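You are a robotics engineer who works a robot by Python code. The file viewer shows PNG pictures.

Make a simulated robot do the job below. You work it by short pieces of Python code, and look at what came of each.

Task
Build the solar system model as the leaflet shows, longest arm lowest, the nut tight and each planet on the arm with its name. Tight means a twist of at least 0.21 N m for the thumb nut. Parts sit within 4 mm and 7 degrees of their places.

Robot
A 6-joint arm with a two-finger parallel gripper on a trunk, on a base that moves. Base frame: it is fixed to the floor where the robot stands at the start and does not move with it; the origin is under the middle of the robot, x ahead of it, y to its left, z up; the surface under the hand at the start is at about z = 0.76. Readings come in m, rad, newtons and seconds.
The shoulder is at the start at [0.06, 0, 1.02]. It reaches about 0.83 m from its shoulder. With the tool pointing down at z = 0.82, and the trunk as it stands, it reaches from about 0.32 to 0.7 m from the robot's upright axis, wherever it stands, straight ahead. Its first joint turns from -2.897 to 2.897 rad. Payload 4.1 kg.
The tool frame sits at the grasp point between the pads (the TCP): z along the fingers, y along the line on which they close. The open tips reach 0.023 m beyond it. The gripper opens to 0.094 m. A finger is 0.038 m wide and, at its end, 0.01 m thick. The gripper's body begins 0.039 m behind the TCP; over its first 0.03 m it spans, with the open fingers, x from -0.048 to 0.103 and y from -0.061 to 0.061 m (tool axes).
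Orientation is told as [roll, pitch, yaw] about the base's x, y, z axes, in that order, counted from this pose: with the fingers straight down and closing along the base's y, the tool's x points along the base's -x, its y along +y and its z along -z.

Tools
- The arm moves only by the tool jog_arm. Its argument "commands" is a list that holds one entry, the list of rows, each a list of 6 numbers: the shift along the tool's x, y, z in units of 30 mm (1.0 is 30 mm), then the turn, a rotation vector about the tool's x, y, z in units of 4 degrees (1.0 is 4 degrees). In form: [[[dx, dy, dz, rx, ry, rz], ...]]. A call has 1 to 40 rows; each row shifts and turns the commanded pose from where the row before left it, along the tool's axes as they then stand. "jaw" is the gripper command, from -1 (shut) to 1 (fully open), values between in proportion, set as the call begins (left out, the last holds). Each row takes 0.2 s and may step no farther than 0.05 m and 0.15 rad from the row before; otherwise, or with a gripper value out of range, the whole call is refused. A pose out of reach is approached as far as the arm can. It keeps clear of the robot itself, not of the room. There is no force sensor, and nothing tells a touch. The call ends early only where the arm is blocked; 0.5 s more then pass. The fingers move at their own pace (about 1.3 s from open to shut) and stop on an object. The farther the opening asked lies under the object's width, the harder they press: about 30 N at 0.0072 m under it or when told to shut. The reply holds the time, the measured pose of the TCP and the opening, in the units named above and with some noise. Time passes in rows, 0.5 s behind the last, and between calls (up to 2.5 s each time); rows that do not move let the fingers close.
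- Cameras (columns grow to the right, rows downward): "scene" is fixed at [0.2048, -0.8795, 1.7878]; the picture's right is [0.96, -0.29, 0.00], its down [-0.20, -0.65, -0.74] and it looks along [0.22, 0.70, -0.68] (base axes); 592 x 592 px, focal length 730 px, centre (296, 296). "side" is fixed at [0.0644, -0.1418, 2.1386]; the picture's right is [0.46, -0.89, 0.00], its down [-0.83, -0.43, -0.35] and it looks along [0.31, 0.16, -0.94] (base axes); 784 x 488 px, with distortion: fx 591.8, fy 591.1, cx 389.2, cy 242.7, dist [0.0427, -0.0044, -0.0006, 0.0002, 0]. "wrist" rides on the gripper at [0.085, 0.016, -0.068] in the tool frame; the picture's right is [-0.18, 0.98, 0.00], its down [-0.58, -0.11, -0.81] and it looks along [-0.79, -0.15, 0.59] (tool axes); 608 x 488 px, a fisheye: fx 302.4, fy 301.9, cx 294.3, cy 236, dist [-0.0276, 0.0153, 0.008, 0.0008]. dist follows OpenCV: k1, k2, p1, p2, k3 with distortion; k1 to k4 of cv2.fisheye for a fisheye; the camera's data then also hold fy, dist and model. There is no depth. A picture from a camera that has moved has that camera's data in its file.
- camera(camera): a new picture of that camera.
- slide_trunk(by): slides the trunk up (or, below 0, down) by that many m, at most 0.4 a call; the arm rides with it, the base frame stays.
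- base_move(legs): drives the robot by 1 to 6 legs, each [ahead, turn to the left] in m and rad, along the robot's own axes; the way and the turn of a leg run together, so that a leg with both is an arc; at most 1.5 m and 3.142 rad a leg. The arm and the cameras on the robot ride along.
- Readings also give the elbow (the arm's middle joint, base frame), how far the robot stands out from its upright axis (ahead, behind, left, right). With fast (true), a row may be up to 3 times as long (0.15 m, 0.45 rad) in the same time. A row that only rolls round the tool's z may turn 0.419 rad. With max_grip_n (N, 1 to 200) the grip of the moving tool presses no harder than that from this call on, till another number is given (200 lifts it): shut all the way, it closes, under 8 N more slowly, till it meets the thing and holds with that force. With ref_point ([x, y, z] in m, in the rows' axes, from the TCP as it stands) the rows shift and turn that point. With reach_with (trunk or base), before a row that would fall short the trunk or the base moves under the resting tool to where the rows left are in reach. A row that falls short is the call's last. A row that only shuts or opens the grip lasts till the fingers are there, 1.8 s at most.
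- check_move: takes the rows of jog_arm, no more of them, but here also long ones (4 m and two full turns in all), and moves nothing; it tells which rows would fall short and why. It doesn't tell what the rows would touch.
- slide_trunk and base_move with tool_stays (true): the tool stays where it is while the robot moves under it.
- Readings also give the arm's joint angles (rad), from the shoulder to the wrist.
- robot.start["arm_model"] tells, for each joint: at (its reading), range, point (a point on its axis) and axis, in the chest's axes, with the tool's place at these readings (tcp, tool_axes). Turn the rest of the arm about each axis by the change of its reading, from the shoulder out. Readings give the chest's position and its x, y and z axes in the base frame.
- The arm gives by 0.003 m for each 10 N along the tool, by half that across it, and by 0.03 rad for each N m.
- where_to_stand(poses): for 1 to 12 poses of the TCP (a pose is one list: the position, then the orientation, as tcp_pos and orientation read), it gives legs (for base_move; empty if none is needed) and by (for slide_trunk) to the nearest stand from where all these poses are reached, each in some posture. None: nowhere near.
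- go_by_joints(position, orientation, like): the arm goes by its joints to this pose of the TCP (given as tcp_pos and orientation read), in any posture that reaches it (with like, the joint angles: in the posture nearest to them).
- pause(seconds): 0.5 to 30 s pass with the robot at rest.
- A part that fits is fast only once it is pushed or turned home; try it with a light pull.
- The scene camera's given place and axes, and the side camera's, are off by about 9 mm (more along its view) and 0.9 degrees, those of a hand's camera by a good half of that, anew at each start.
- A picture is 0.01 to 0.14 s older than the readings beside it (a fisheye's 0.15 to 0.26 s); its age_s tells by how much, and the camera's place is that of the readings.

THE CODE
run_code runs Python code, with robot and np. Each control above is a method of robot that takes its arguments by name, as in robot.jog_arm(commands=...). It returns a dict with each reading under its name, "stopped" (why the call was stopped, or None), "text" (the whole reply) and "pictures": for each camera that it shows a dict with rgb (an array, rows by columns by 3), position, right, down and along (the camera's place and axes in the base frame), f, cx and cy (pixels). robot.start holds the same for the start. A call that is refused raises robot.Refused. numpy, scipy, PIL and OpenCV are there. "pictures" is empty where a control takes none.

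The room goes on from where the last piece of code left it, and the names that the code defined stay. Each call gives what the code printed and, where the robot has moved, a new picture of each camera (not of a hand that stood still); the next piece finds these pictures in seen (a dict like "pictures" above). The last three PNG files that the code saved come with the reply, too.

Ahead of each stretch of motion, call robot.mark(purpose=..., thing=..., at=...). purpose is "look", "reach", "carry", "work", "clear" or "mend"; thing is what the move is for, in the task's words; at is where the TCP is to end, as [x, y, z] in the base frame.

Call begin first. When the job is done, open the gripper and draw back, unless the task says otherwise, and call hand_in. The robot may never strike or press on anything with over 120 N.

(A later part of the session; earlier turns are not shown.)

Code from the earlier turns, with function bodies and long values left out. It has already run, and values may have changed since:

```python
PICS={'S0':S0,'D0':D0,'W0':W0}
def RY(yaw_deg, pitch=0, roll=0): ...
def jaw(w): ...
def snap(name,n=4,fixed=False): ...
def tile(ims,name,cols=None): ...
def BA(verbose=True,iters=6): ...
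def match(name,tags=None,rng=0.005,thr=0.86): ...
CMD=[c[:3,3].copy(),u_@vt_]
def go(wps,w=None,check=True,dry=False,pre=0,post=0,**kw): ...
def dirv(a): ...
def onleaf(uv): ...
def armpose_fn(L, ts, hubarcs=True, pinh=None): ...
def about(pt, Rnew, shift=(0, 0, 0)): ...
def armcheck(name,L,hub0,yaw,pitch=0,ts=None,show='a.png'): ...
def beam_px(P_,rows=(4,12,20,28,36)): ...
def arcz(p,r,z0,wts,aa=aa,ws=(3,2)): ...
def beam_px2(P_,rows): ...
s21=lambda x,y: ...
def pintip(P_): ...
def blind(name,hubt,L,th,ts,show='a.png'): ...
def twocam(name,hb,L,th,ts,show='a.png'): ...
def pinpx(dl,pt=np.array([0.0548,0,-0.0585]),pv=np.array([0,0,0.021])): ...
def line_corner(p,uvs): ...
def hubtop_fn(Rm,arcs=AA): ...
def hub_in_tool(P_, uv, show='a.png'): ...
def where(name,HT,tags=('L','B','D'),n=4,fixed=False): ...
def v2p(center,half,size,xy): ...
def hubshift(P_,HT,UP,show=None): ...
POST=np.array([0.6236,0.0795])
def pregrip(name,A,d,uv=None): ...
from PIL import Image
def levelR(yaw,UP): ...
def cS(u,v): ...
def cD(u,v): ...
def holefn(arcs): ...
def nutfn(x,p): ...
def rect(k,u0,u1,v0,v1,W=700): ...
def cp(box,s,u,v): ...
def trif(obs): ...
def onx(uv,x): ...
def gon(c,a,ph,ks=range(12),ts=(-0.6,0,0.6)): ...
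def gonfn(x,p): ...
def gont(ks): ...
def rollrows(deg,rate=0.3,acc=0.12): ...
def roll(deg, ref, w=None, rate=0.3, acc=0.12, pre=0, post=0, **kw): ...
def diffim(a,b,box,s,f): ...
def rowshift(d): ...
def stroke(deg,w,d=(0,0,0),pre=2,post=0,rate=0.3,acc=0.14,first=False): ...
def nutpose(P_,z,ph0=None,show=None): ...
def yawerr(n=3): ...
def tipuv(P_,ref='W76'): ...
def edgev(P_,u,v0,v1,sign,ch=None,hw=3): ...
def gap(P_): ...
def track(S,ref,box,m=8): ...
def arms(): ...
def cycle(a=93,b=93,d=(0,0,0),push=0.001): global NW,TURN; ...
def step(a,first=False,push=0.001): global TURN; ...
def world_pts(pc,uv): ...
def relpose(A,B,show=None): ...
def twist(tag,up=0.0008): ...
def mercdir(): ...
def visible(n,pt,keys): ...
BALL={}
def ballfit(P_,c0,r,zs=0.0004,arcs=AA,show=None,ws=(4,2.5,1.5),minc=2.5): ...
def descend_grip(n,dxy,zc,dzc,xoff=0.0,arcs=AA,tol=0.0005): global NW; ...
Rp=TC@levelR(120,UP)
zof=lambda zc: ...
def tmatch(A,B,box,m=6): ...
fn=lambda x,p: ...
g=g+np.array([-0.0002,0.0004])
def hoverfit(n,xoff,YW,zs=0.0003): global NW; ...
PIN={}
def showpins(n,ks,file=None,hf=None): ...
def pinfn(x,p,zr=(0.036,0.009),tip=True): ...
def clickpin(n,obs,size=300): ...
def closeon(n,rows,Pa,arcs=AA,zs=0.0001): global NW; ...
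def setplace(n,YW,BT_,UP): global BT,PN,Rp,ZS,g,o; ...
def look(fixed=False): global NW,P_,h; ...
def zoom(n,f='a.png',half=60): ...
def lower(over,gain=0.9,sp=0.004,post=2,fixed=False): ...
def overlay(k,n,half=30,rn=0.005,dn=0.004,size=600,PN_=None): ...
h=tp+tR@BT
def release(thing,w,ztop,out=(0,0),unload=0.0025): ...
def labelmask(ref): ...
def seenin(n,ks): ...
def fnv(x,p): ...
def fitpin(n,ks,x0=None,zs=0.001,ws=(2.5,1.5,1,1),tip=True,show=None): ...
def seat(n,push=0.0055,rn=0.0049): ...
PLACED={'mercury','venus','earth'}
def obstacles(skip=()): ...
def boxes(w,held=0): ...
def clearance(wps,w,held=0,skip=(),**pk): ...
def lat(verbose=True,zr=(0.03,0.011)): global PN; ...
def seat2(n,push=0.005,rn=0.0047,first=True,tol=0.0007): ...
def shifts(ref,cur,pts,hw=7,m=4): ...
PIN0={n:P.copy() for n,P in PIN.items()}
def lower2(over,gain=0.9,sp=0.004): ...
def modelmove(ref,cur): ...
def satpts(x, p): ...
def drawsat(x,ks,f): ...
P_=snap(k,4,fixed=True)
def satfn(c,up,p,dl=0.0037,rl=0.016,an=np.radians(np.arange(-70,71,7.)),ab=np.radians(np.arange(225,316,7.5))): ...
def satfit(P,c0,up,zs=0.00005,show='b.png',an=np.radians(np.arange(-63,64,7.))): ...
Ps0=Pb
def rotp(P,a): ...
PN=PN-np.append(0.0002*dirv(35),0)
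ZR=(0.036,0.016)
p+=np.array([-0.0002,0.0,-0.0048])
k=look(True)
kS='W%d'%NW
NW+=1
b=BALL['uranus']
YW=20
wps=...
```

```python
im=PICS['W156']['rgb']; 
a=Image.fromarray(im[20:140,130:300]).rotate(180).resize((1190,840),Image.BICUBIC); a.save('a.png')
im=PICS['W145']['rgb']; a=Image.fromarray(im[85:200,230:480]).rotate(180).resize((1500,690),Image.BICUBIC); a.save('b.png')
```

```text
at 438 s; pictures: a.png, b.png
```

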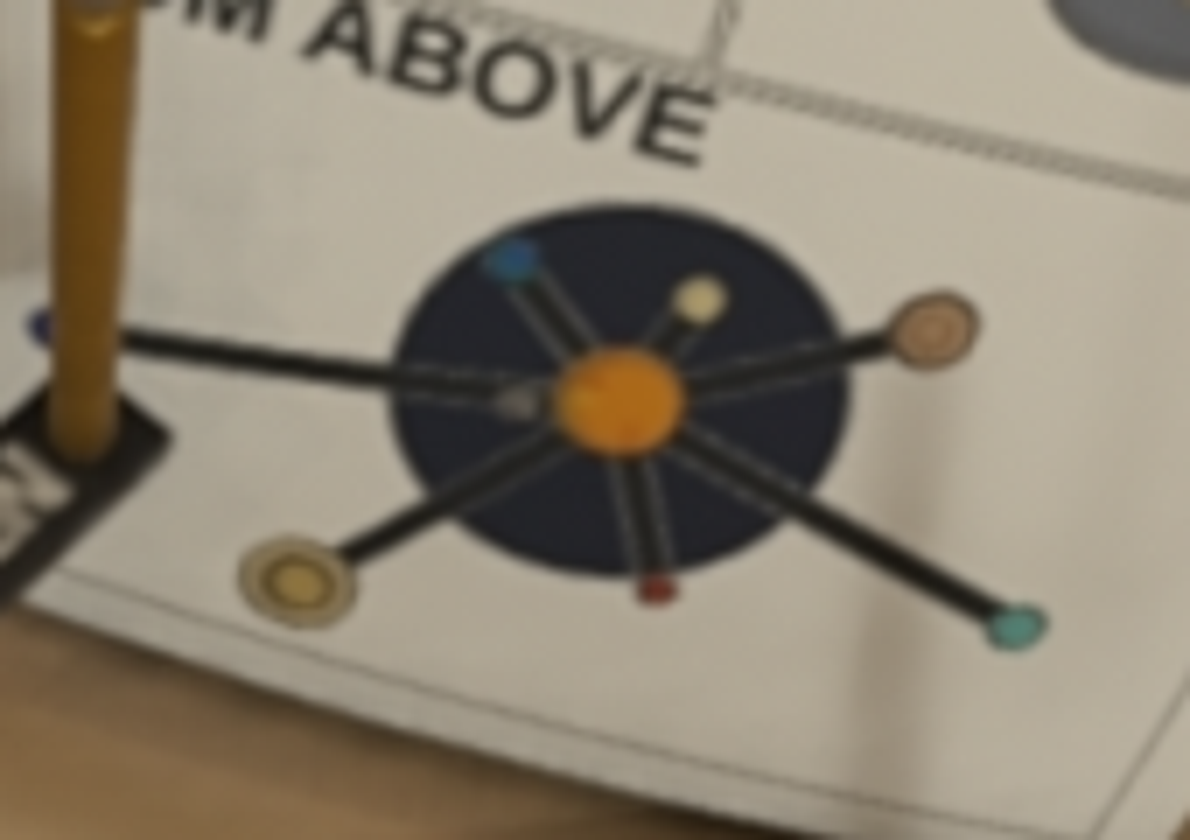

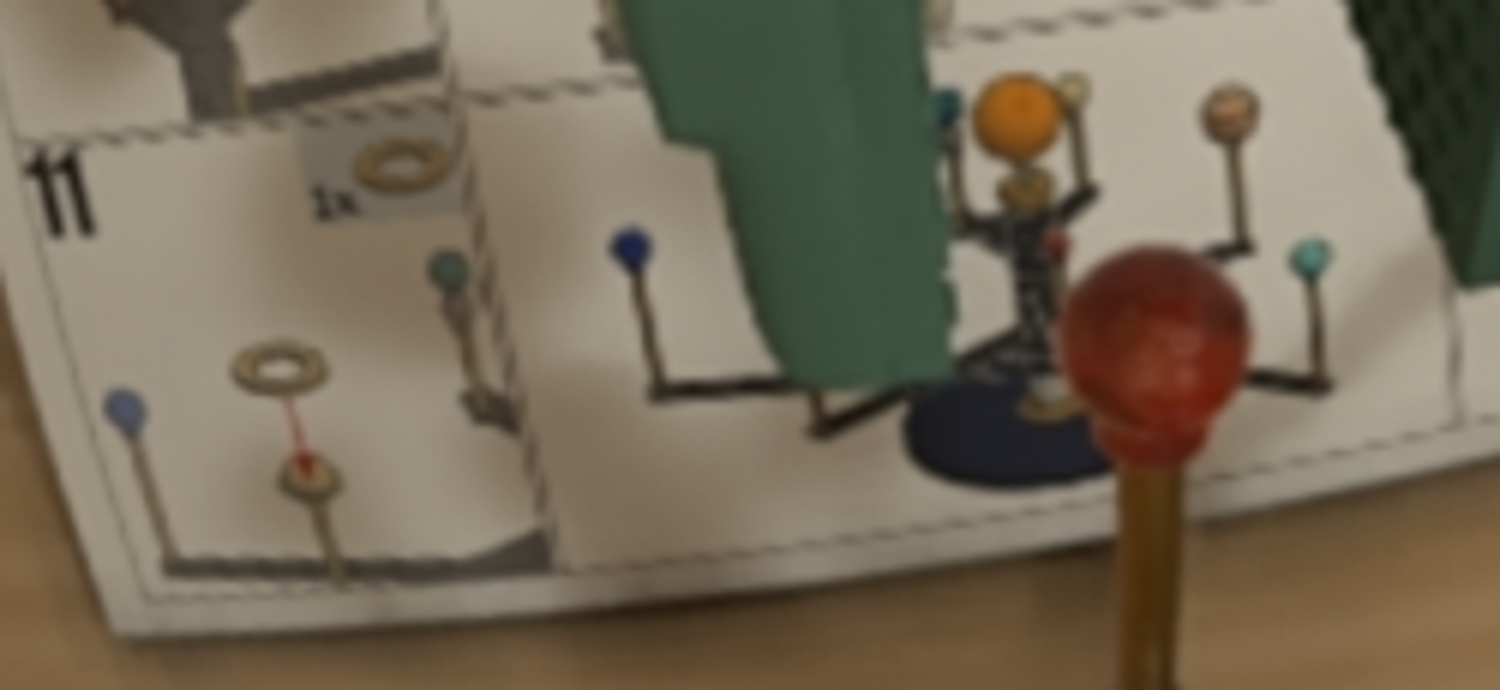

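```python
robot.mark(purpose='reach',thing='Uranus',at=[float(b[0]),float(b[1]),float(b[2]+0.0175)])
r=go(wps,w=0.034,post=2)
dxy=hoverfit('uranus',0.0,YW)
```

```text
t 441.5 pos [ 0.474  -0.0991  0.8388] ori [-0.54 -0.13 20.21] open 0.0345 | err mm [-1.51 -1.18  2.84] deg [-0.47 -0.3   0.21] q [1.166, 0.449, 0.0, 2.15, -0.003, 0.532, -0.927] chest z 1.0195
W163 20 [ 0.4756 -0.0977  0.7869  0.0111] (0.09, 48) vs [0.09 0.2  0.02 0.14] move [1.63 1.31] z err 2.65
at 442 s; pictures: scene, wrist, side, b.png
```

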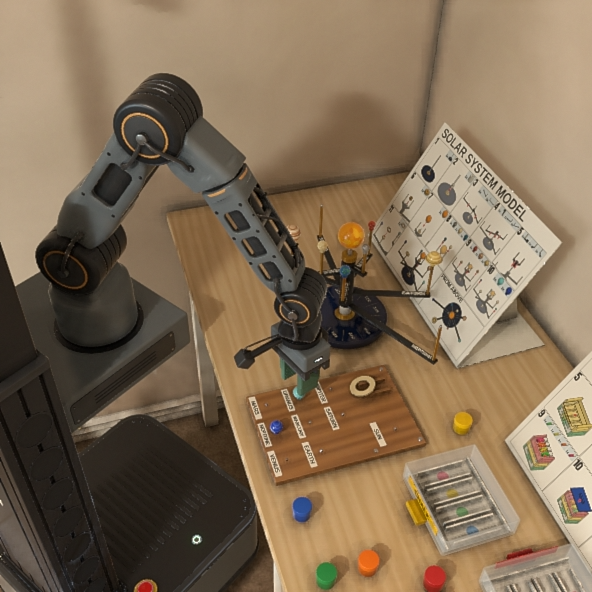

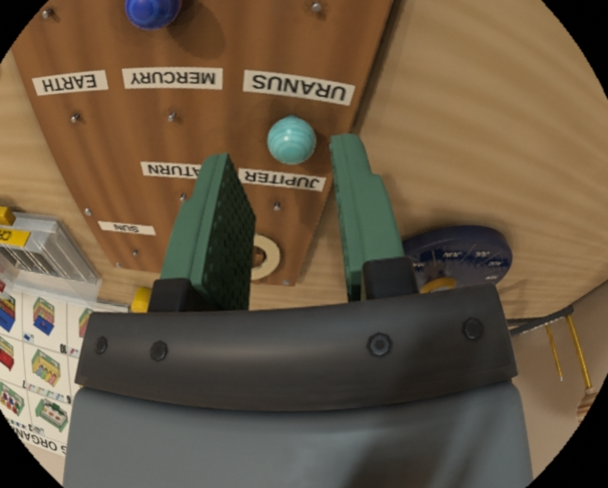

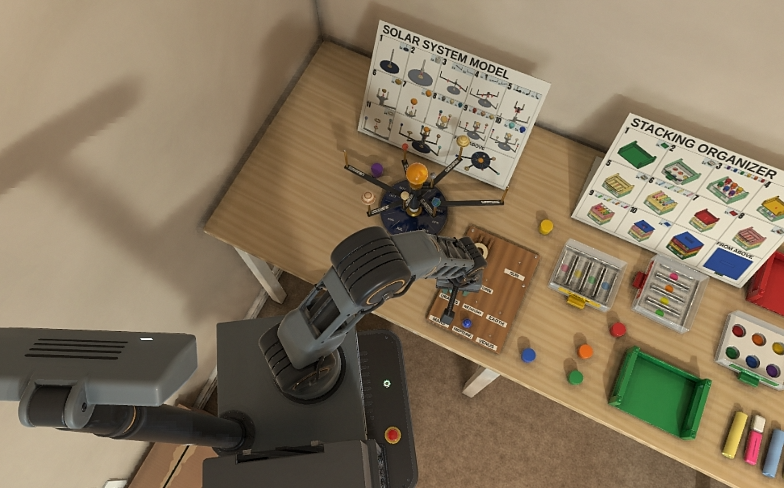

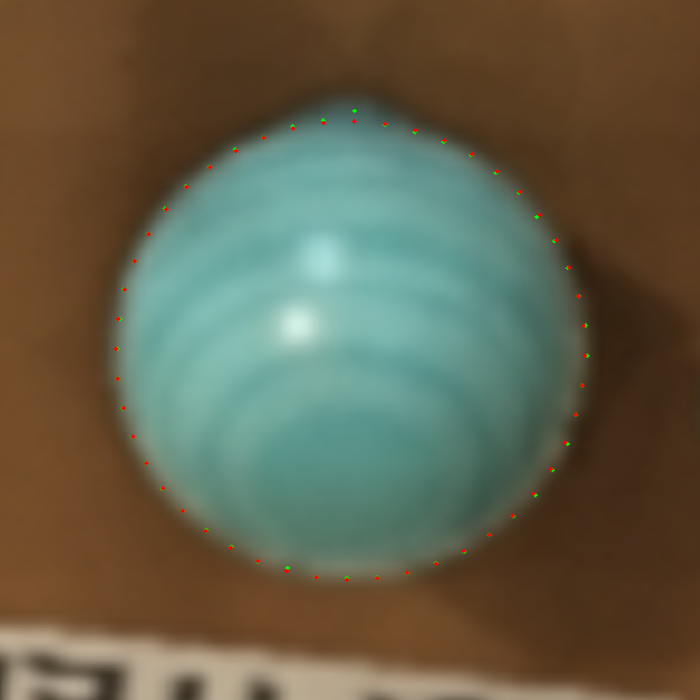

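```python
BALL['uranus']=np.array([0.4756,-0.0978,0.7869,0.011])
rows,Pa,xa=descend_grip('uranus',dxy,BALL['uranus'][2]+0.0172,0.0027)
Pb,c0,x,UP=closeon('uranus',rows,Pa,arcs=np.radians(np.arange(110,320,7.5))); print(UP)
```

```text
t 442.8 pos [ 0.4763 -0.099   0.8038] ori [-0.52 -0.28 20.21] open 0.0345 | err mm [-0.79 -2.4   2.36] deg [-0.39 -0.44  0.21] q [1.162, 0.55, 0.0, 2.138, -0.005, 0.443, -0.923] chest z 1.0195
W164 14 expected [ 0.33  1.06 17.03] seen [ 0.81  1.19 16.6 ] (0.14, 42)
t 444.3 pos [ 0.4762 -0.0974  0.8039] ori [-0.55 -0.17 20.26] open 0.0199 | err mm [-0.5  -1.91  2.51] deg [-0.45 -0.35  0.26] q [1.159, 0.548, 0.0, 2.143, -0.005, 0.44, -0.92] chest z 1.0195
W165 14 expected [-0.04 -0.49 16.77] seen [ 0.57  0.17 16.01] (0.15, 24)
[-0.0029 -0.0095 -1.    ]
at 444 s; pictures: scene, wrist, side, b.png, a.png
```

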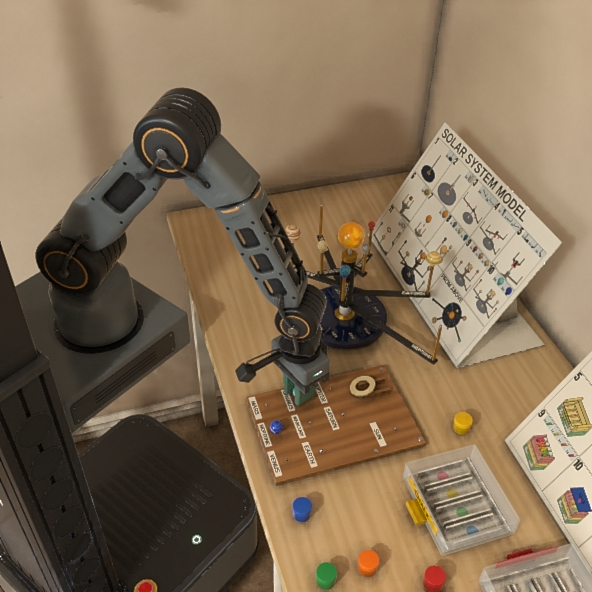

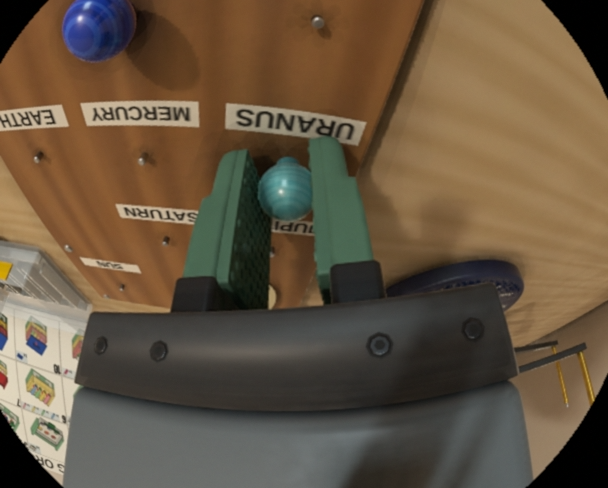

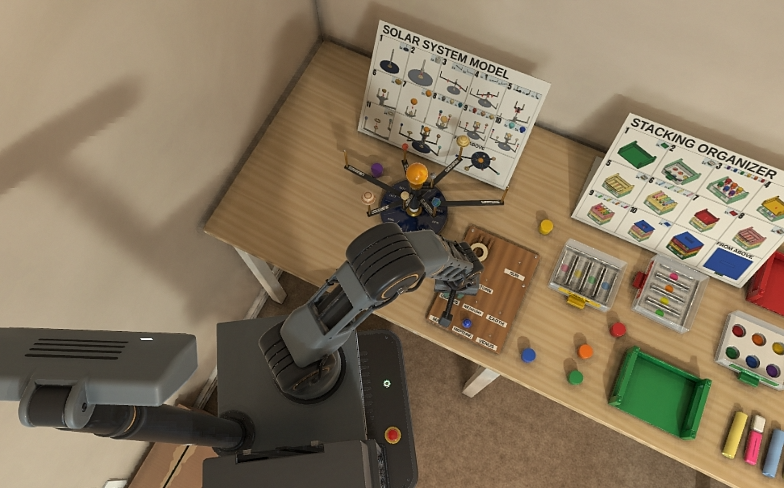

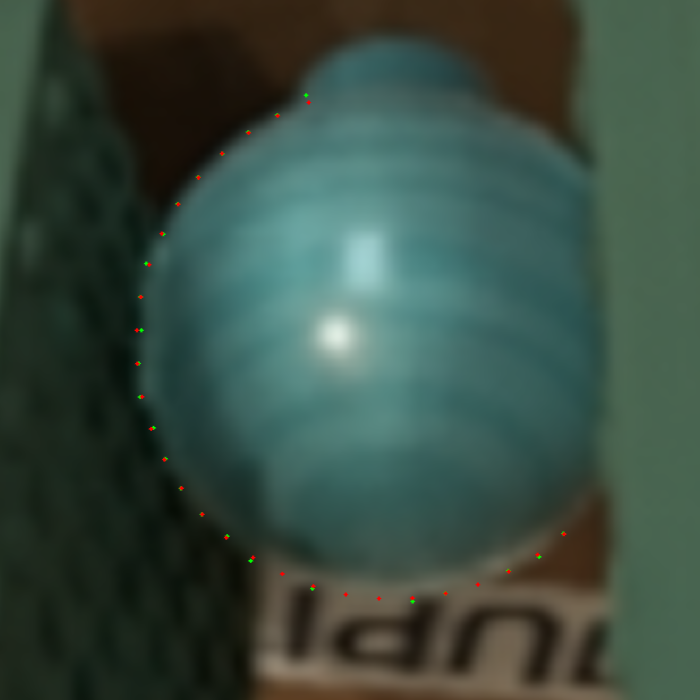

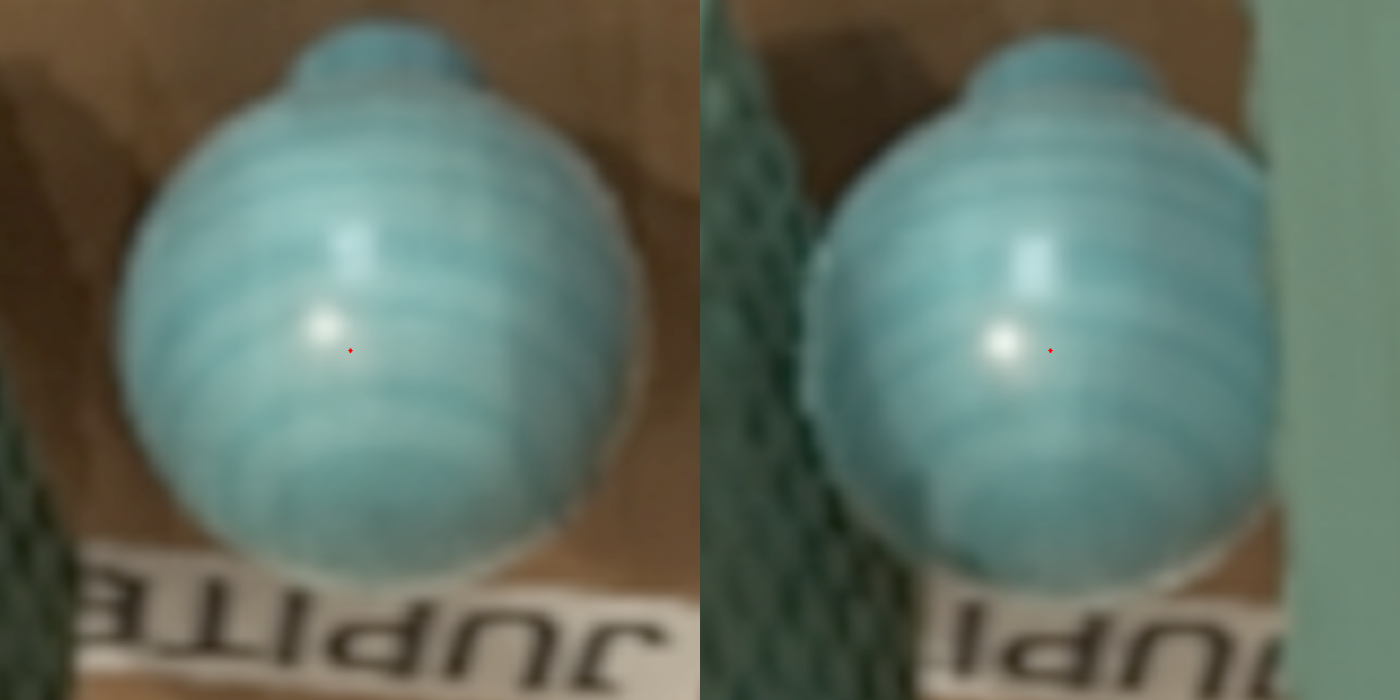

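```python
BTu=[-0.0002,0.0001,0.0168]; UPu=UP.copy(); Pu0=Pb
m=match('W145',tags=('L','B','D')); m2=match(kS,tags=('L','B','D')); BA(0,3); print(m,m2)
KS=['W%d'%i for i in range(132,166) if 'W%d'%i in PICS]
print([a for a in seenin('uranus',KS)]); print([a for a in seenin('neptune',KS)])
tile(showpins('uranus',['W139','W145','W149','W150','W151','W163','W165','S163','D163']),'a.png',cols=3)
tile(showpins('neptune',['W145','W146','W147','W148','W149','W150','W151','S163','D163']),'b.png',cols=3)
```

```text
9 13
[('W132', [405, 298], 0.357), ('W133', [405, 302], 0.356), ('W134', [407, 306], 0.354), ('W135', [407, 308], 0.352), ('W139', [551, 17], 0.173), ('W140', [562, 21], 0.167), ('W141', [565, 20], 0.167), ('W142', [563, 21], 0.166), ('W143', [565, 20], 0.165), ('W144', [571, 23], 0.161), ('W149', [462, 219], 0.242), ('W150', [467, 228], 0.236), ('W151', [469, 232], 0.234), ('W152', [470, 236], 0.231)]
[('W132', [29, 132], 0.246), ('W133', [25, 137], 0.243), ('W134', [21, 141], 0.239), ('W135', [19, 143], 0.238), ('W139', [34, 219], 0.317), ('W140', [31, 226], 0.314), ('W141', [30, 226], 0.312), ('W142', [30, 226], 0.314), ('W143', [29, 227], 0.313), ('W144', [26, 230], 0.312), ('W145', [43, 204], 0.327), ('W149', [115, 294], 0.411), ('W150', [113, 301], 0.407), ('W151', [112, 303], 0.406), ('W152', [110, 307], 0.404)]
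at 444 s; pictures: a.png, b.png
```

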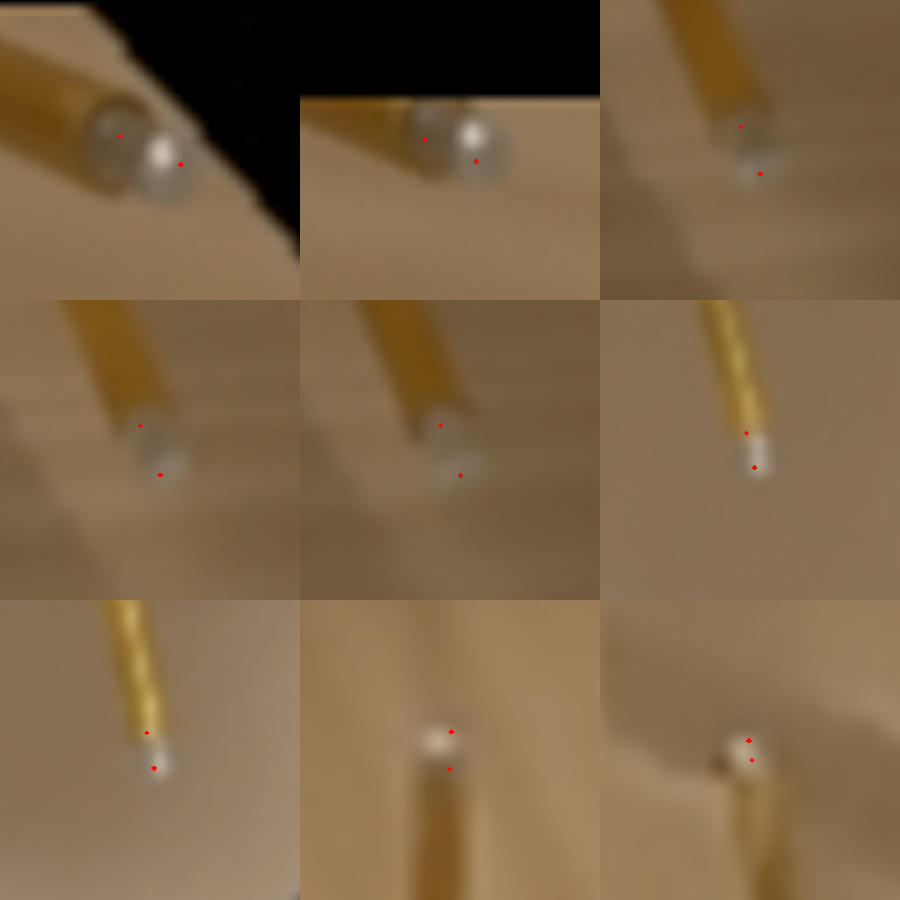

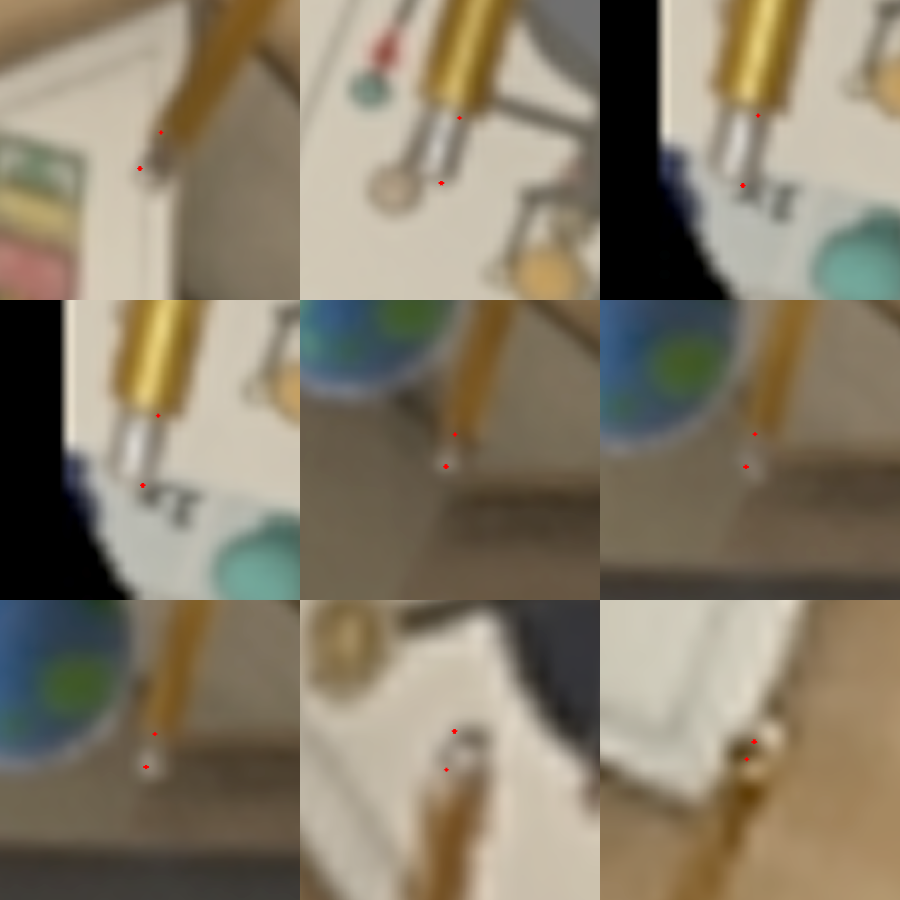

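```python
xu=fitpin('uranus',['W145','W149','W150','W163','W165'],x0=PIN['uranus']+[0,0,0.0008],zs=0.00005,tip=False)
PIN['uranus']=xu
setplace('uranus',-25,BTu,UPu)
p=CMD[0].copy(); zh=zof(ZS+0.016)-0.0025
wps=[(p+[0,0,0.014],None,0.008,0.004),(p+[0.0,0.012,0.10],None,0.035,0.04),(np.array([0.485,0.10,1.01]),RY(0),0.04,0.05),(np.array([0.575,0.245,0.995]),RY(-22),0.04,0.04),(np.array([g[0]-0.005,g[1]-0.002,zh+0.012]),Rp,0.035,0.01),(np.array([g[0]+0.002,g[1],zh]),Rp,0.015)]
clearance(wps,0.02,0.011,skip=('uranus',)); go(wps,dry=True)
```

```text
uranus [0.631  0.27   0.9038] (0.25, 51) d [-4.08 -1.93  0.8 ] L 0.1906 az 87.77
19 rows; nearest: [((0.0178, 12), ('held', 'jupiter')), ((0.0256, 13), ('finger', 'jupiter')), ((0.0518, 1), ('finger', 'neptune on board')), ((0.0536, 10), ('finger', 'venus')), ((0.0604, 8), ('box', 'venus')), ((0.0631, 1), ('held', 'neptune on board'))]
CHECK 19 every row is in reach
at 444 s; pictures: scene, wrist, side
```

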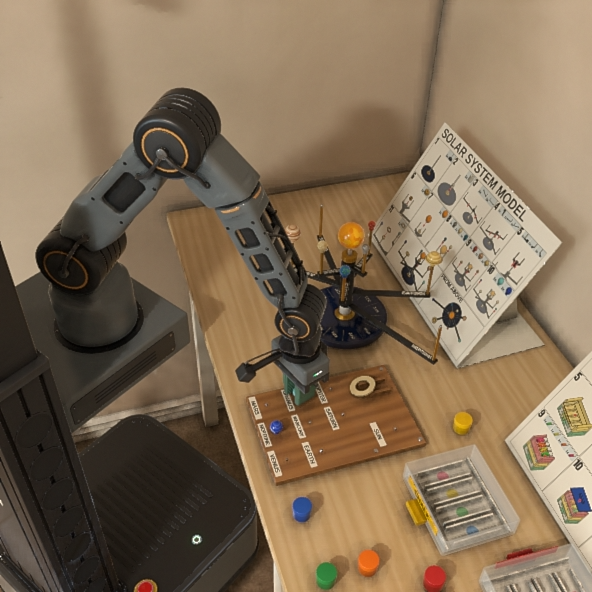

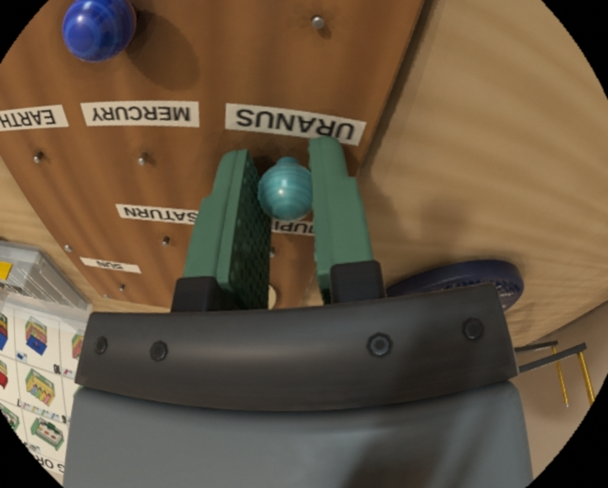

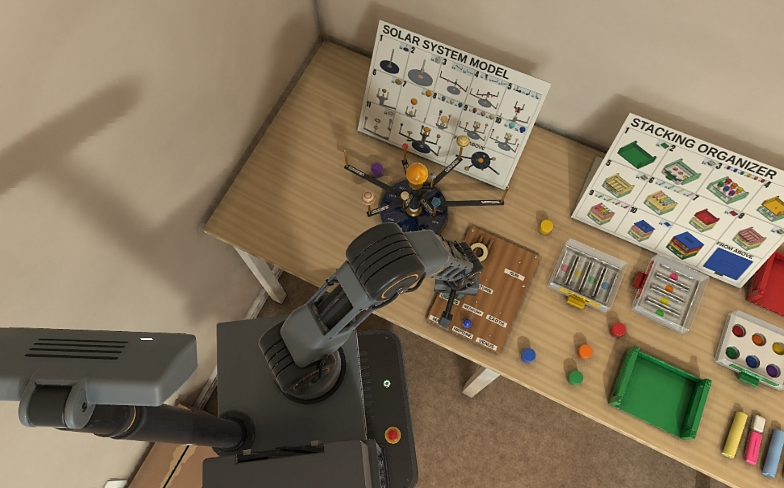

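```python
PIN['uranus']=rotp(PIN0['uranus'],0.35)
cu=clickpin('uranus',{'W145':(182,157),'W149':(162,172),'W150':(165,172),'W163':(160,173),'W165':(160,175),'S163':(140,135),'D163':(143,143)}); print(cu,np.hypot(*(cu[0][:2]-POST)))
assert np.linalg.norm(cu[0]-PIN['uranus'])<0.003
PIN['uranus']=cu[0]+[0,0,0.0003]
setplace('uranus',-25,BTu,UPu)
p=CMD[0].copy(); zh=zof(ZS+0.016)-0.0025
wps=[(p+[0,0,0.014],None,0.008,0.004),(p+[0.0,0.012,0.10],None,0.035,0.04),(np.array([0.48,0.10,1.015]),RY(0),0.04,0.05),(np.array([0.57,0.25,1.0]),RY(-22),0.04,0.04),(np.array([g[0]-0.005,g[1]-0.002,zh+0.012]),Rp,0.035,0.01),(np.array([g[0]+0.002,g[1],zh]),Rp,0.015)]
clearance(wps,0.02,0.011,skip=('uranus',))
robot.mark(purpose='carry',thing='Uranus',at=[float(g[0]),float(g[1]),float(zof(ZS))])
r=go(wps,post=2)
k=look(True); lat(); Image.fromarray(overlay(k,'uranus',half=45,size=1000,rn=0.0047)).save('a.png')
```

```text
(array([0.6341, 0.2716, 0.9038]), [array([ 0.1, -1.1]), array([0.1, 0.1]), array([-0.1,  0.3]), array([ 0. , -0.2]), array([-0. , -0.3]), array([ 0.2, -0.4]), array([0.2, 0.1])]) 0.1924190562534499
20 rows; nearest: [((0.0229, 13), ('held', 'jupiter')), ((0.0303, 13), ('finger', 'jupiter')), ((0.0518, 1), ('finger', 'neptune on board')), ((0.059, 11), ('finger', 'venus')), ((0.0631, 1), ('held', 'neptune on board')), ((0.0641, 7), ('box', 'venus'))]
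t 448.9 pos [0.6327 0.2693 0.9494] ori [ -0.71   0.1  -25.01] open 0.0199 | err mm [-3.28 -2.48  4.5 ] deg [-0.24  0.01 -0.01] q [0.251, 0.553, 0.0, 1.557, -0.01, 1.04, 0.78] chest z 1.0195
W166 2 ori [ -0.59   0.17 -24.75] off pin mm [-0.86 -1.65] over seat 17.39 kin [-0.4 -0.9  0.6]
   lateral refit mm -0.22 (0.13, 14) off pin [-0.73 -1.48]
at 449 s; pictures: scene, wrist, side, a.png
```

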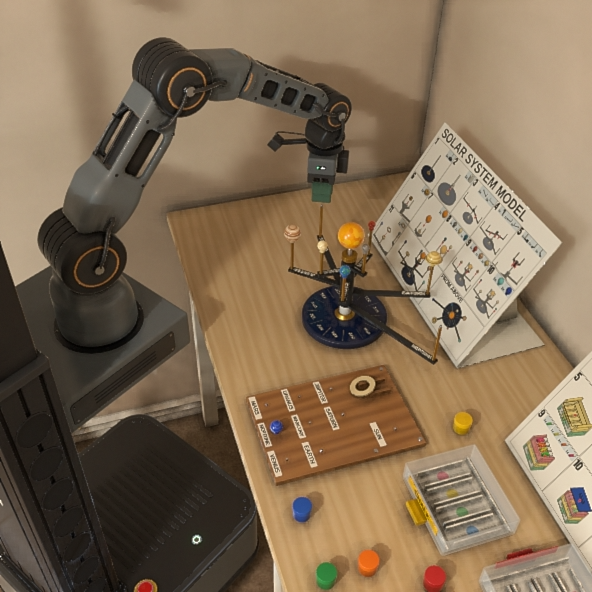

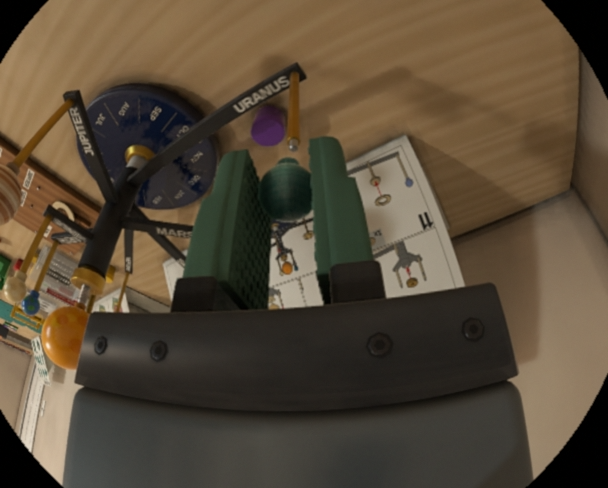

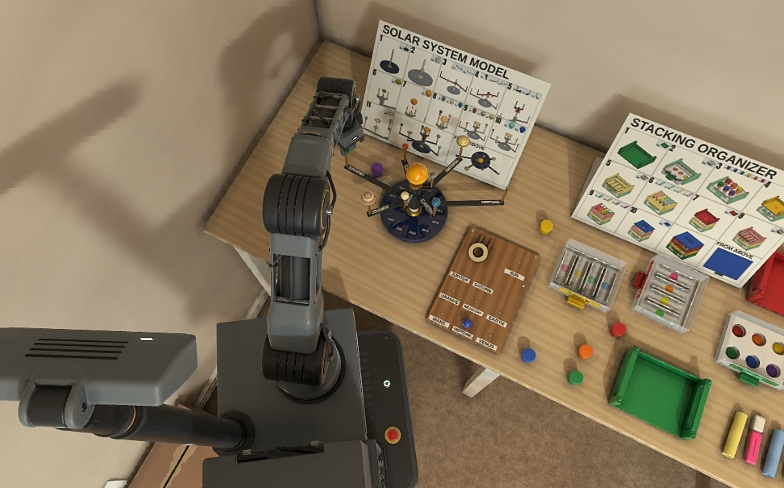

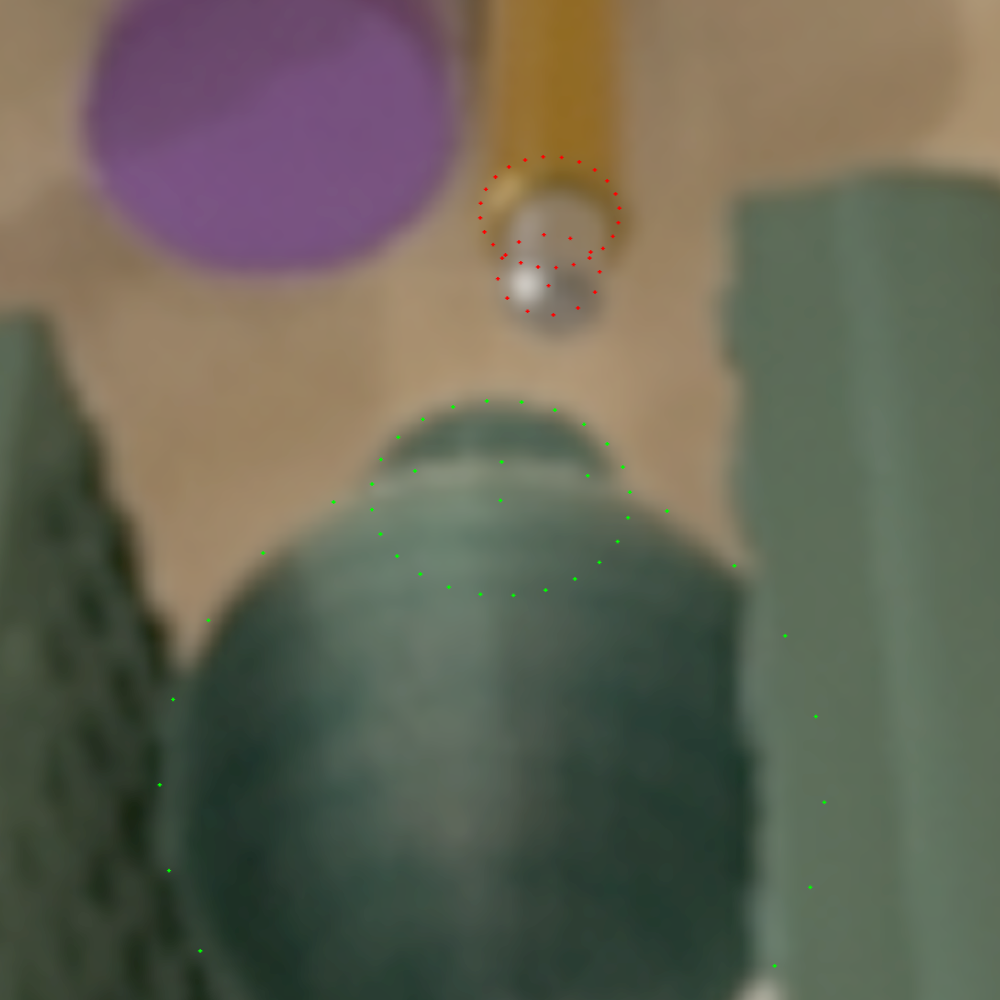

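```python
PN=PN+np.append(0.0005*dirv(-25)+0.0001*dirv(65),0); ZR=(0.036,0.014)
print(np.round((h[:2]-PN[:2])*1000,2))
k=lower2(0.0075,0.8); ims=[overlay(k,'uranus',half=35,size=800,rn=0.0047)]
tile(ims,'b.png',cols=1)
```

```text
[-1.22 -1.36]
t 449.9 pos [0.6348 0.2726 0.9359] ori [ -0.8    0.11 -24.94] open 0.0199 | err mm [-2.16 -0.17  0.88] deg [-0.31  0.06  0.06] q [0.248, 0.576, 0.0, 1.557, -0.01, 1.018, 0.782] chest z 1.0195
W167 4 ori [ -0.83   0.08 -24.99] off pin mm [0.35 1.26] over seat 5.08 kin [ 0.1 -0.2 -0.6]
   lateral refit mm -0.3 (0.18, 14) off pin [0.53 1.49]
at 450 s; pictures: scene, wrist, side, b.png
```

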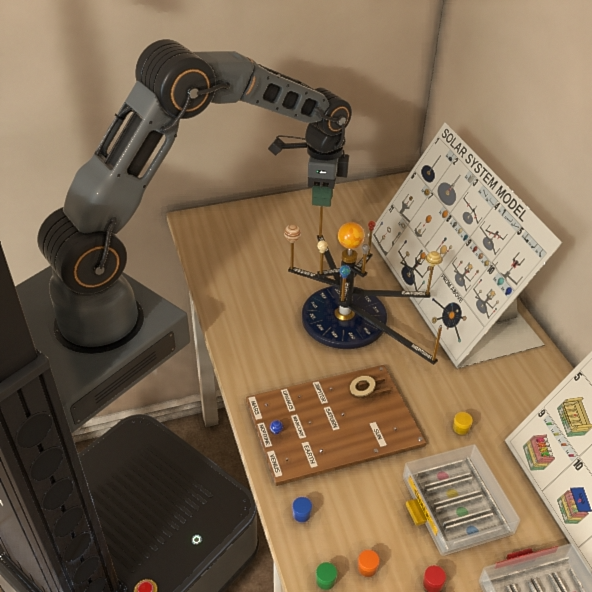

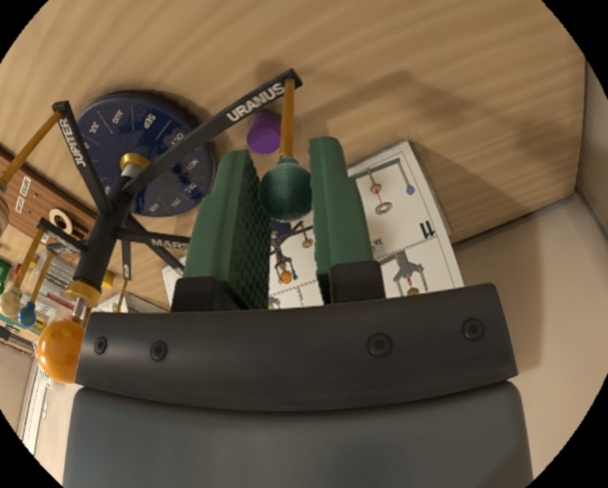

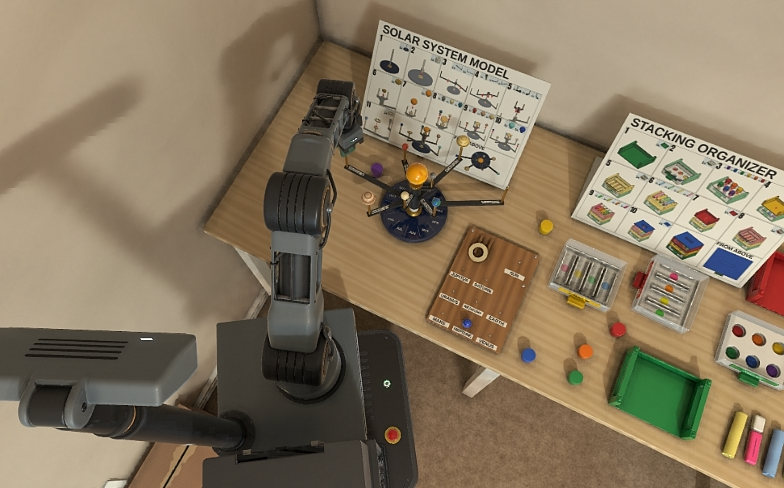

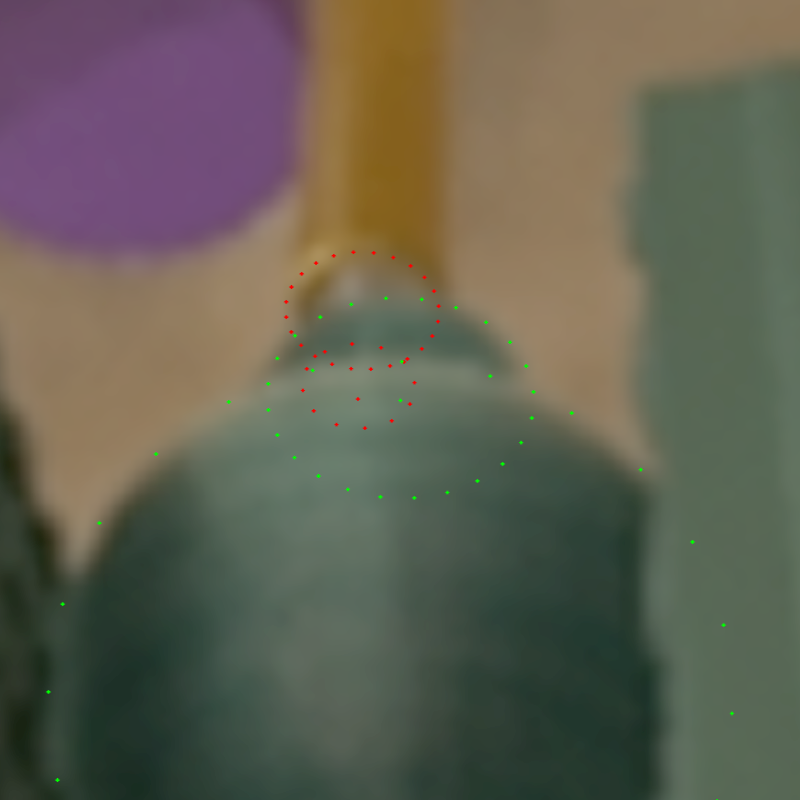

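```python
PN=PN+np.append(0.00045*dirv(65),0)
def step(d,n,fixed=False,dolat=True,half=35):
    p=CMD[0].copy(); p+=np.array(d); go([(p,Rp,0.002)],post=2); k=look(fixed)
    P0=PN.copy(); lat(zr=ZR)
    if not dolat: globals()['PN']=P0
    Image.fromarray(overlay(k,n,half=half,size=800,rn=0.0045)).save('b.png'); return k
k=step(np.append(-0.0006*dirv(65),-0.003),'uranus',dolat=False)
```

```text
t 450.8 pos [0.6336 0.2718 0.9328] ori [ -0.71   0.13 -24.94] open 0.0199 | err mm [-3.08 -0.52  0.83] deg [-0.22  0.04  0.06] q [0.25, 0.578, 0.0, 1.564, -0.01, 1.009, 0.782] chest z 1.0195
W168 4 ori [ -0.75  -0.   -24.96] off pin mm [-0.48 -0.08] over seat 2.33 kin [-0.2  0.1 -0.9]
   lateral refit mm -0.55 (0.17, 14) off pin [-0.14  0.36]
at 451 s; pictures: scene, wrist, side, b.png
```

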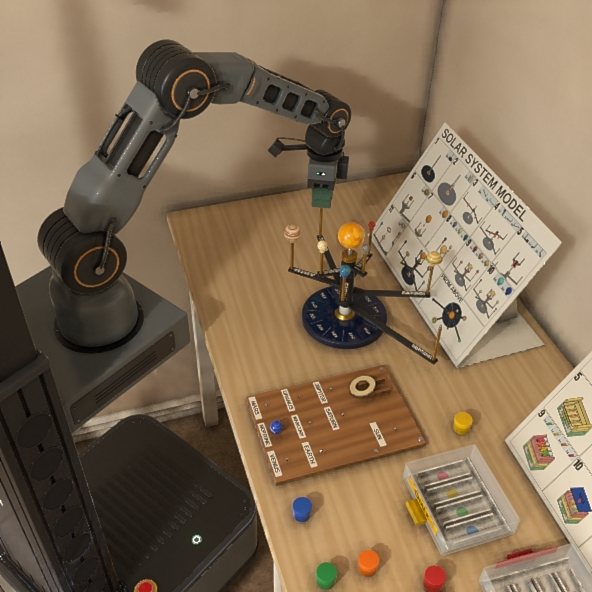

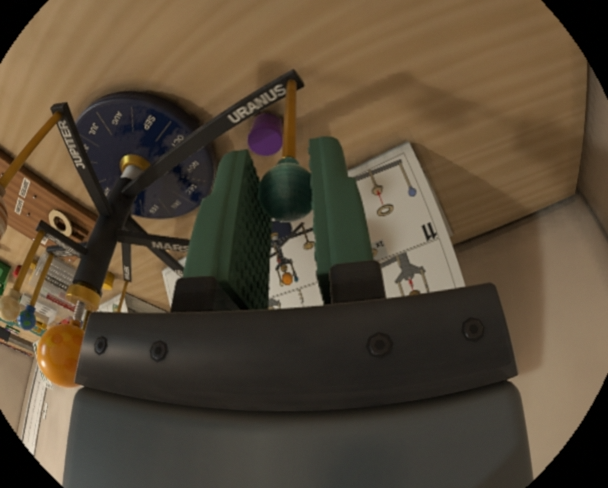

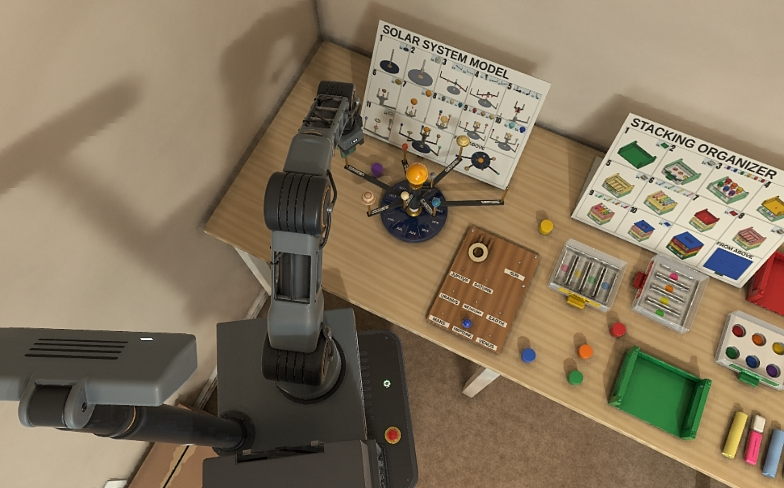

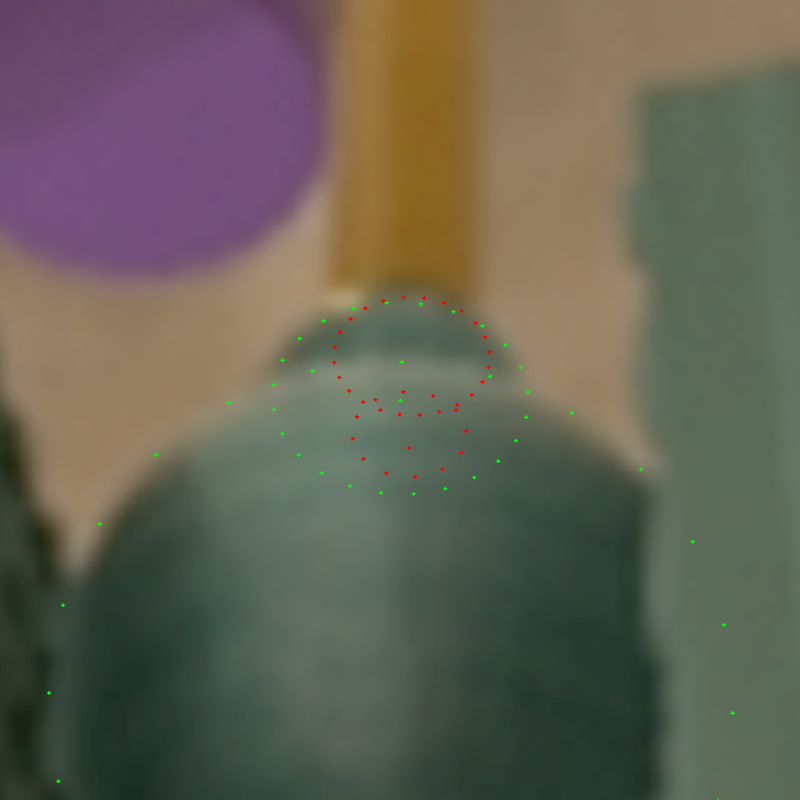

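```python
ZR=(0.045,0.02); k=step([0.0001,0,-0.006],'uranus',fixed=True,dolat=False); modelmove(PICS['S166'],PICS['S'+k[1:]])
```

```text
t 452.2 pos [0.634  0.2716 0.9286] ori [ -0.51  -0.12 -25.  ] open 0.0199 | err mm [-2.77 -0.71  2.65] deg [-0.15 -0.27 -0.  ] q [0.25, 0.583, 0.0, 1.571, -0.01, 0.993, 0.782] chest z 1.0196
W169 4 ori [ -0.59  -0.15 -24.97] off pin mm [-0.38  0.11] over seat -2.09 kin [ 0.1 -0.2 -0.6]
   lateral refit mm -0.74 (0.21, 14) off pin [0.07 0.71]
   model px {'neptune': (0.375, -0.375, 0.96), 'uranus': (-0.25, 0.375, 0.98), 'jupiter': (-0.25, 0.0, 0.98), 'saturn': (0.0, -0.25, 0.98), 'sun': (0.0, 0.0, 1.0), 'dial': (0.0, 0.0, 1.0)}
at 452 s; pictures: scene, wrist, side, b.png
```

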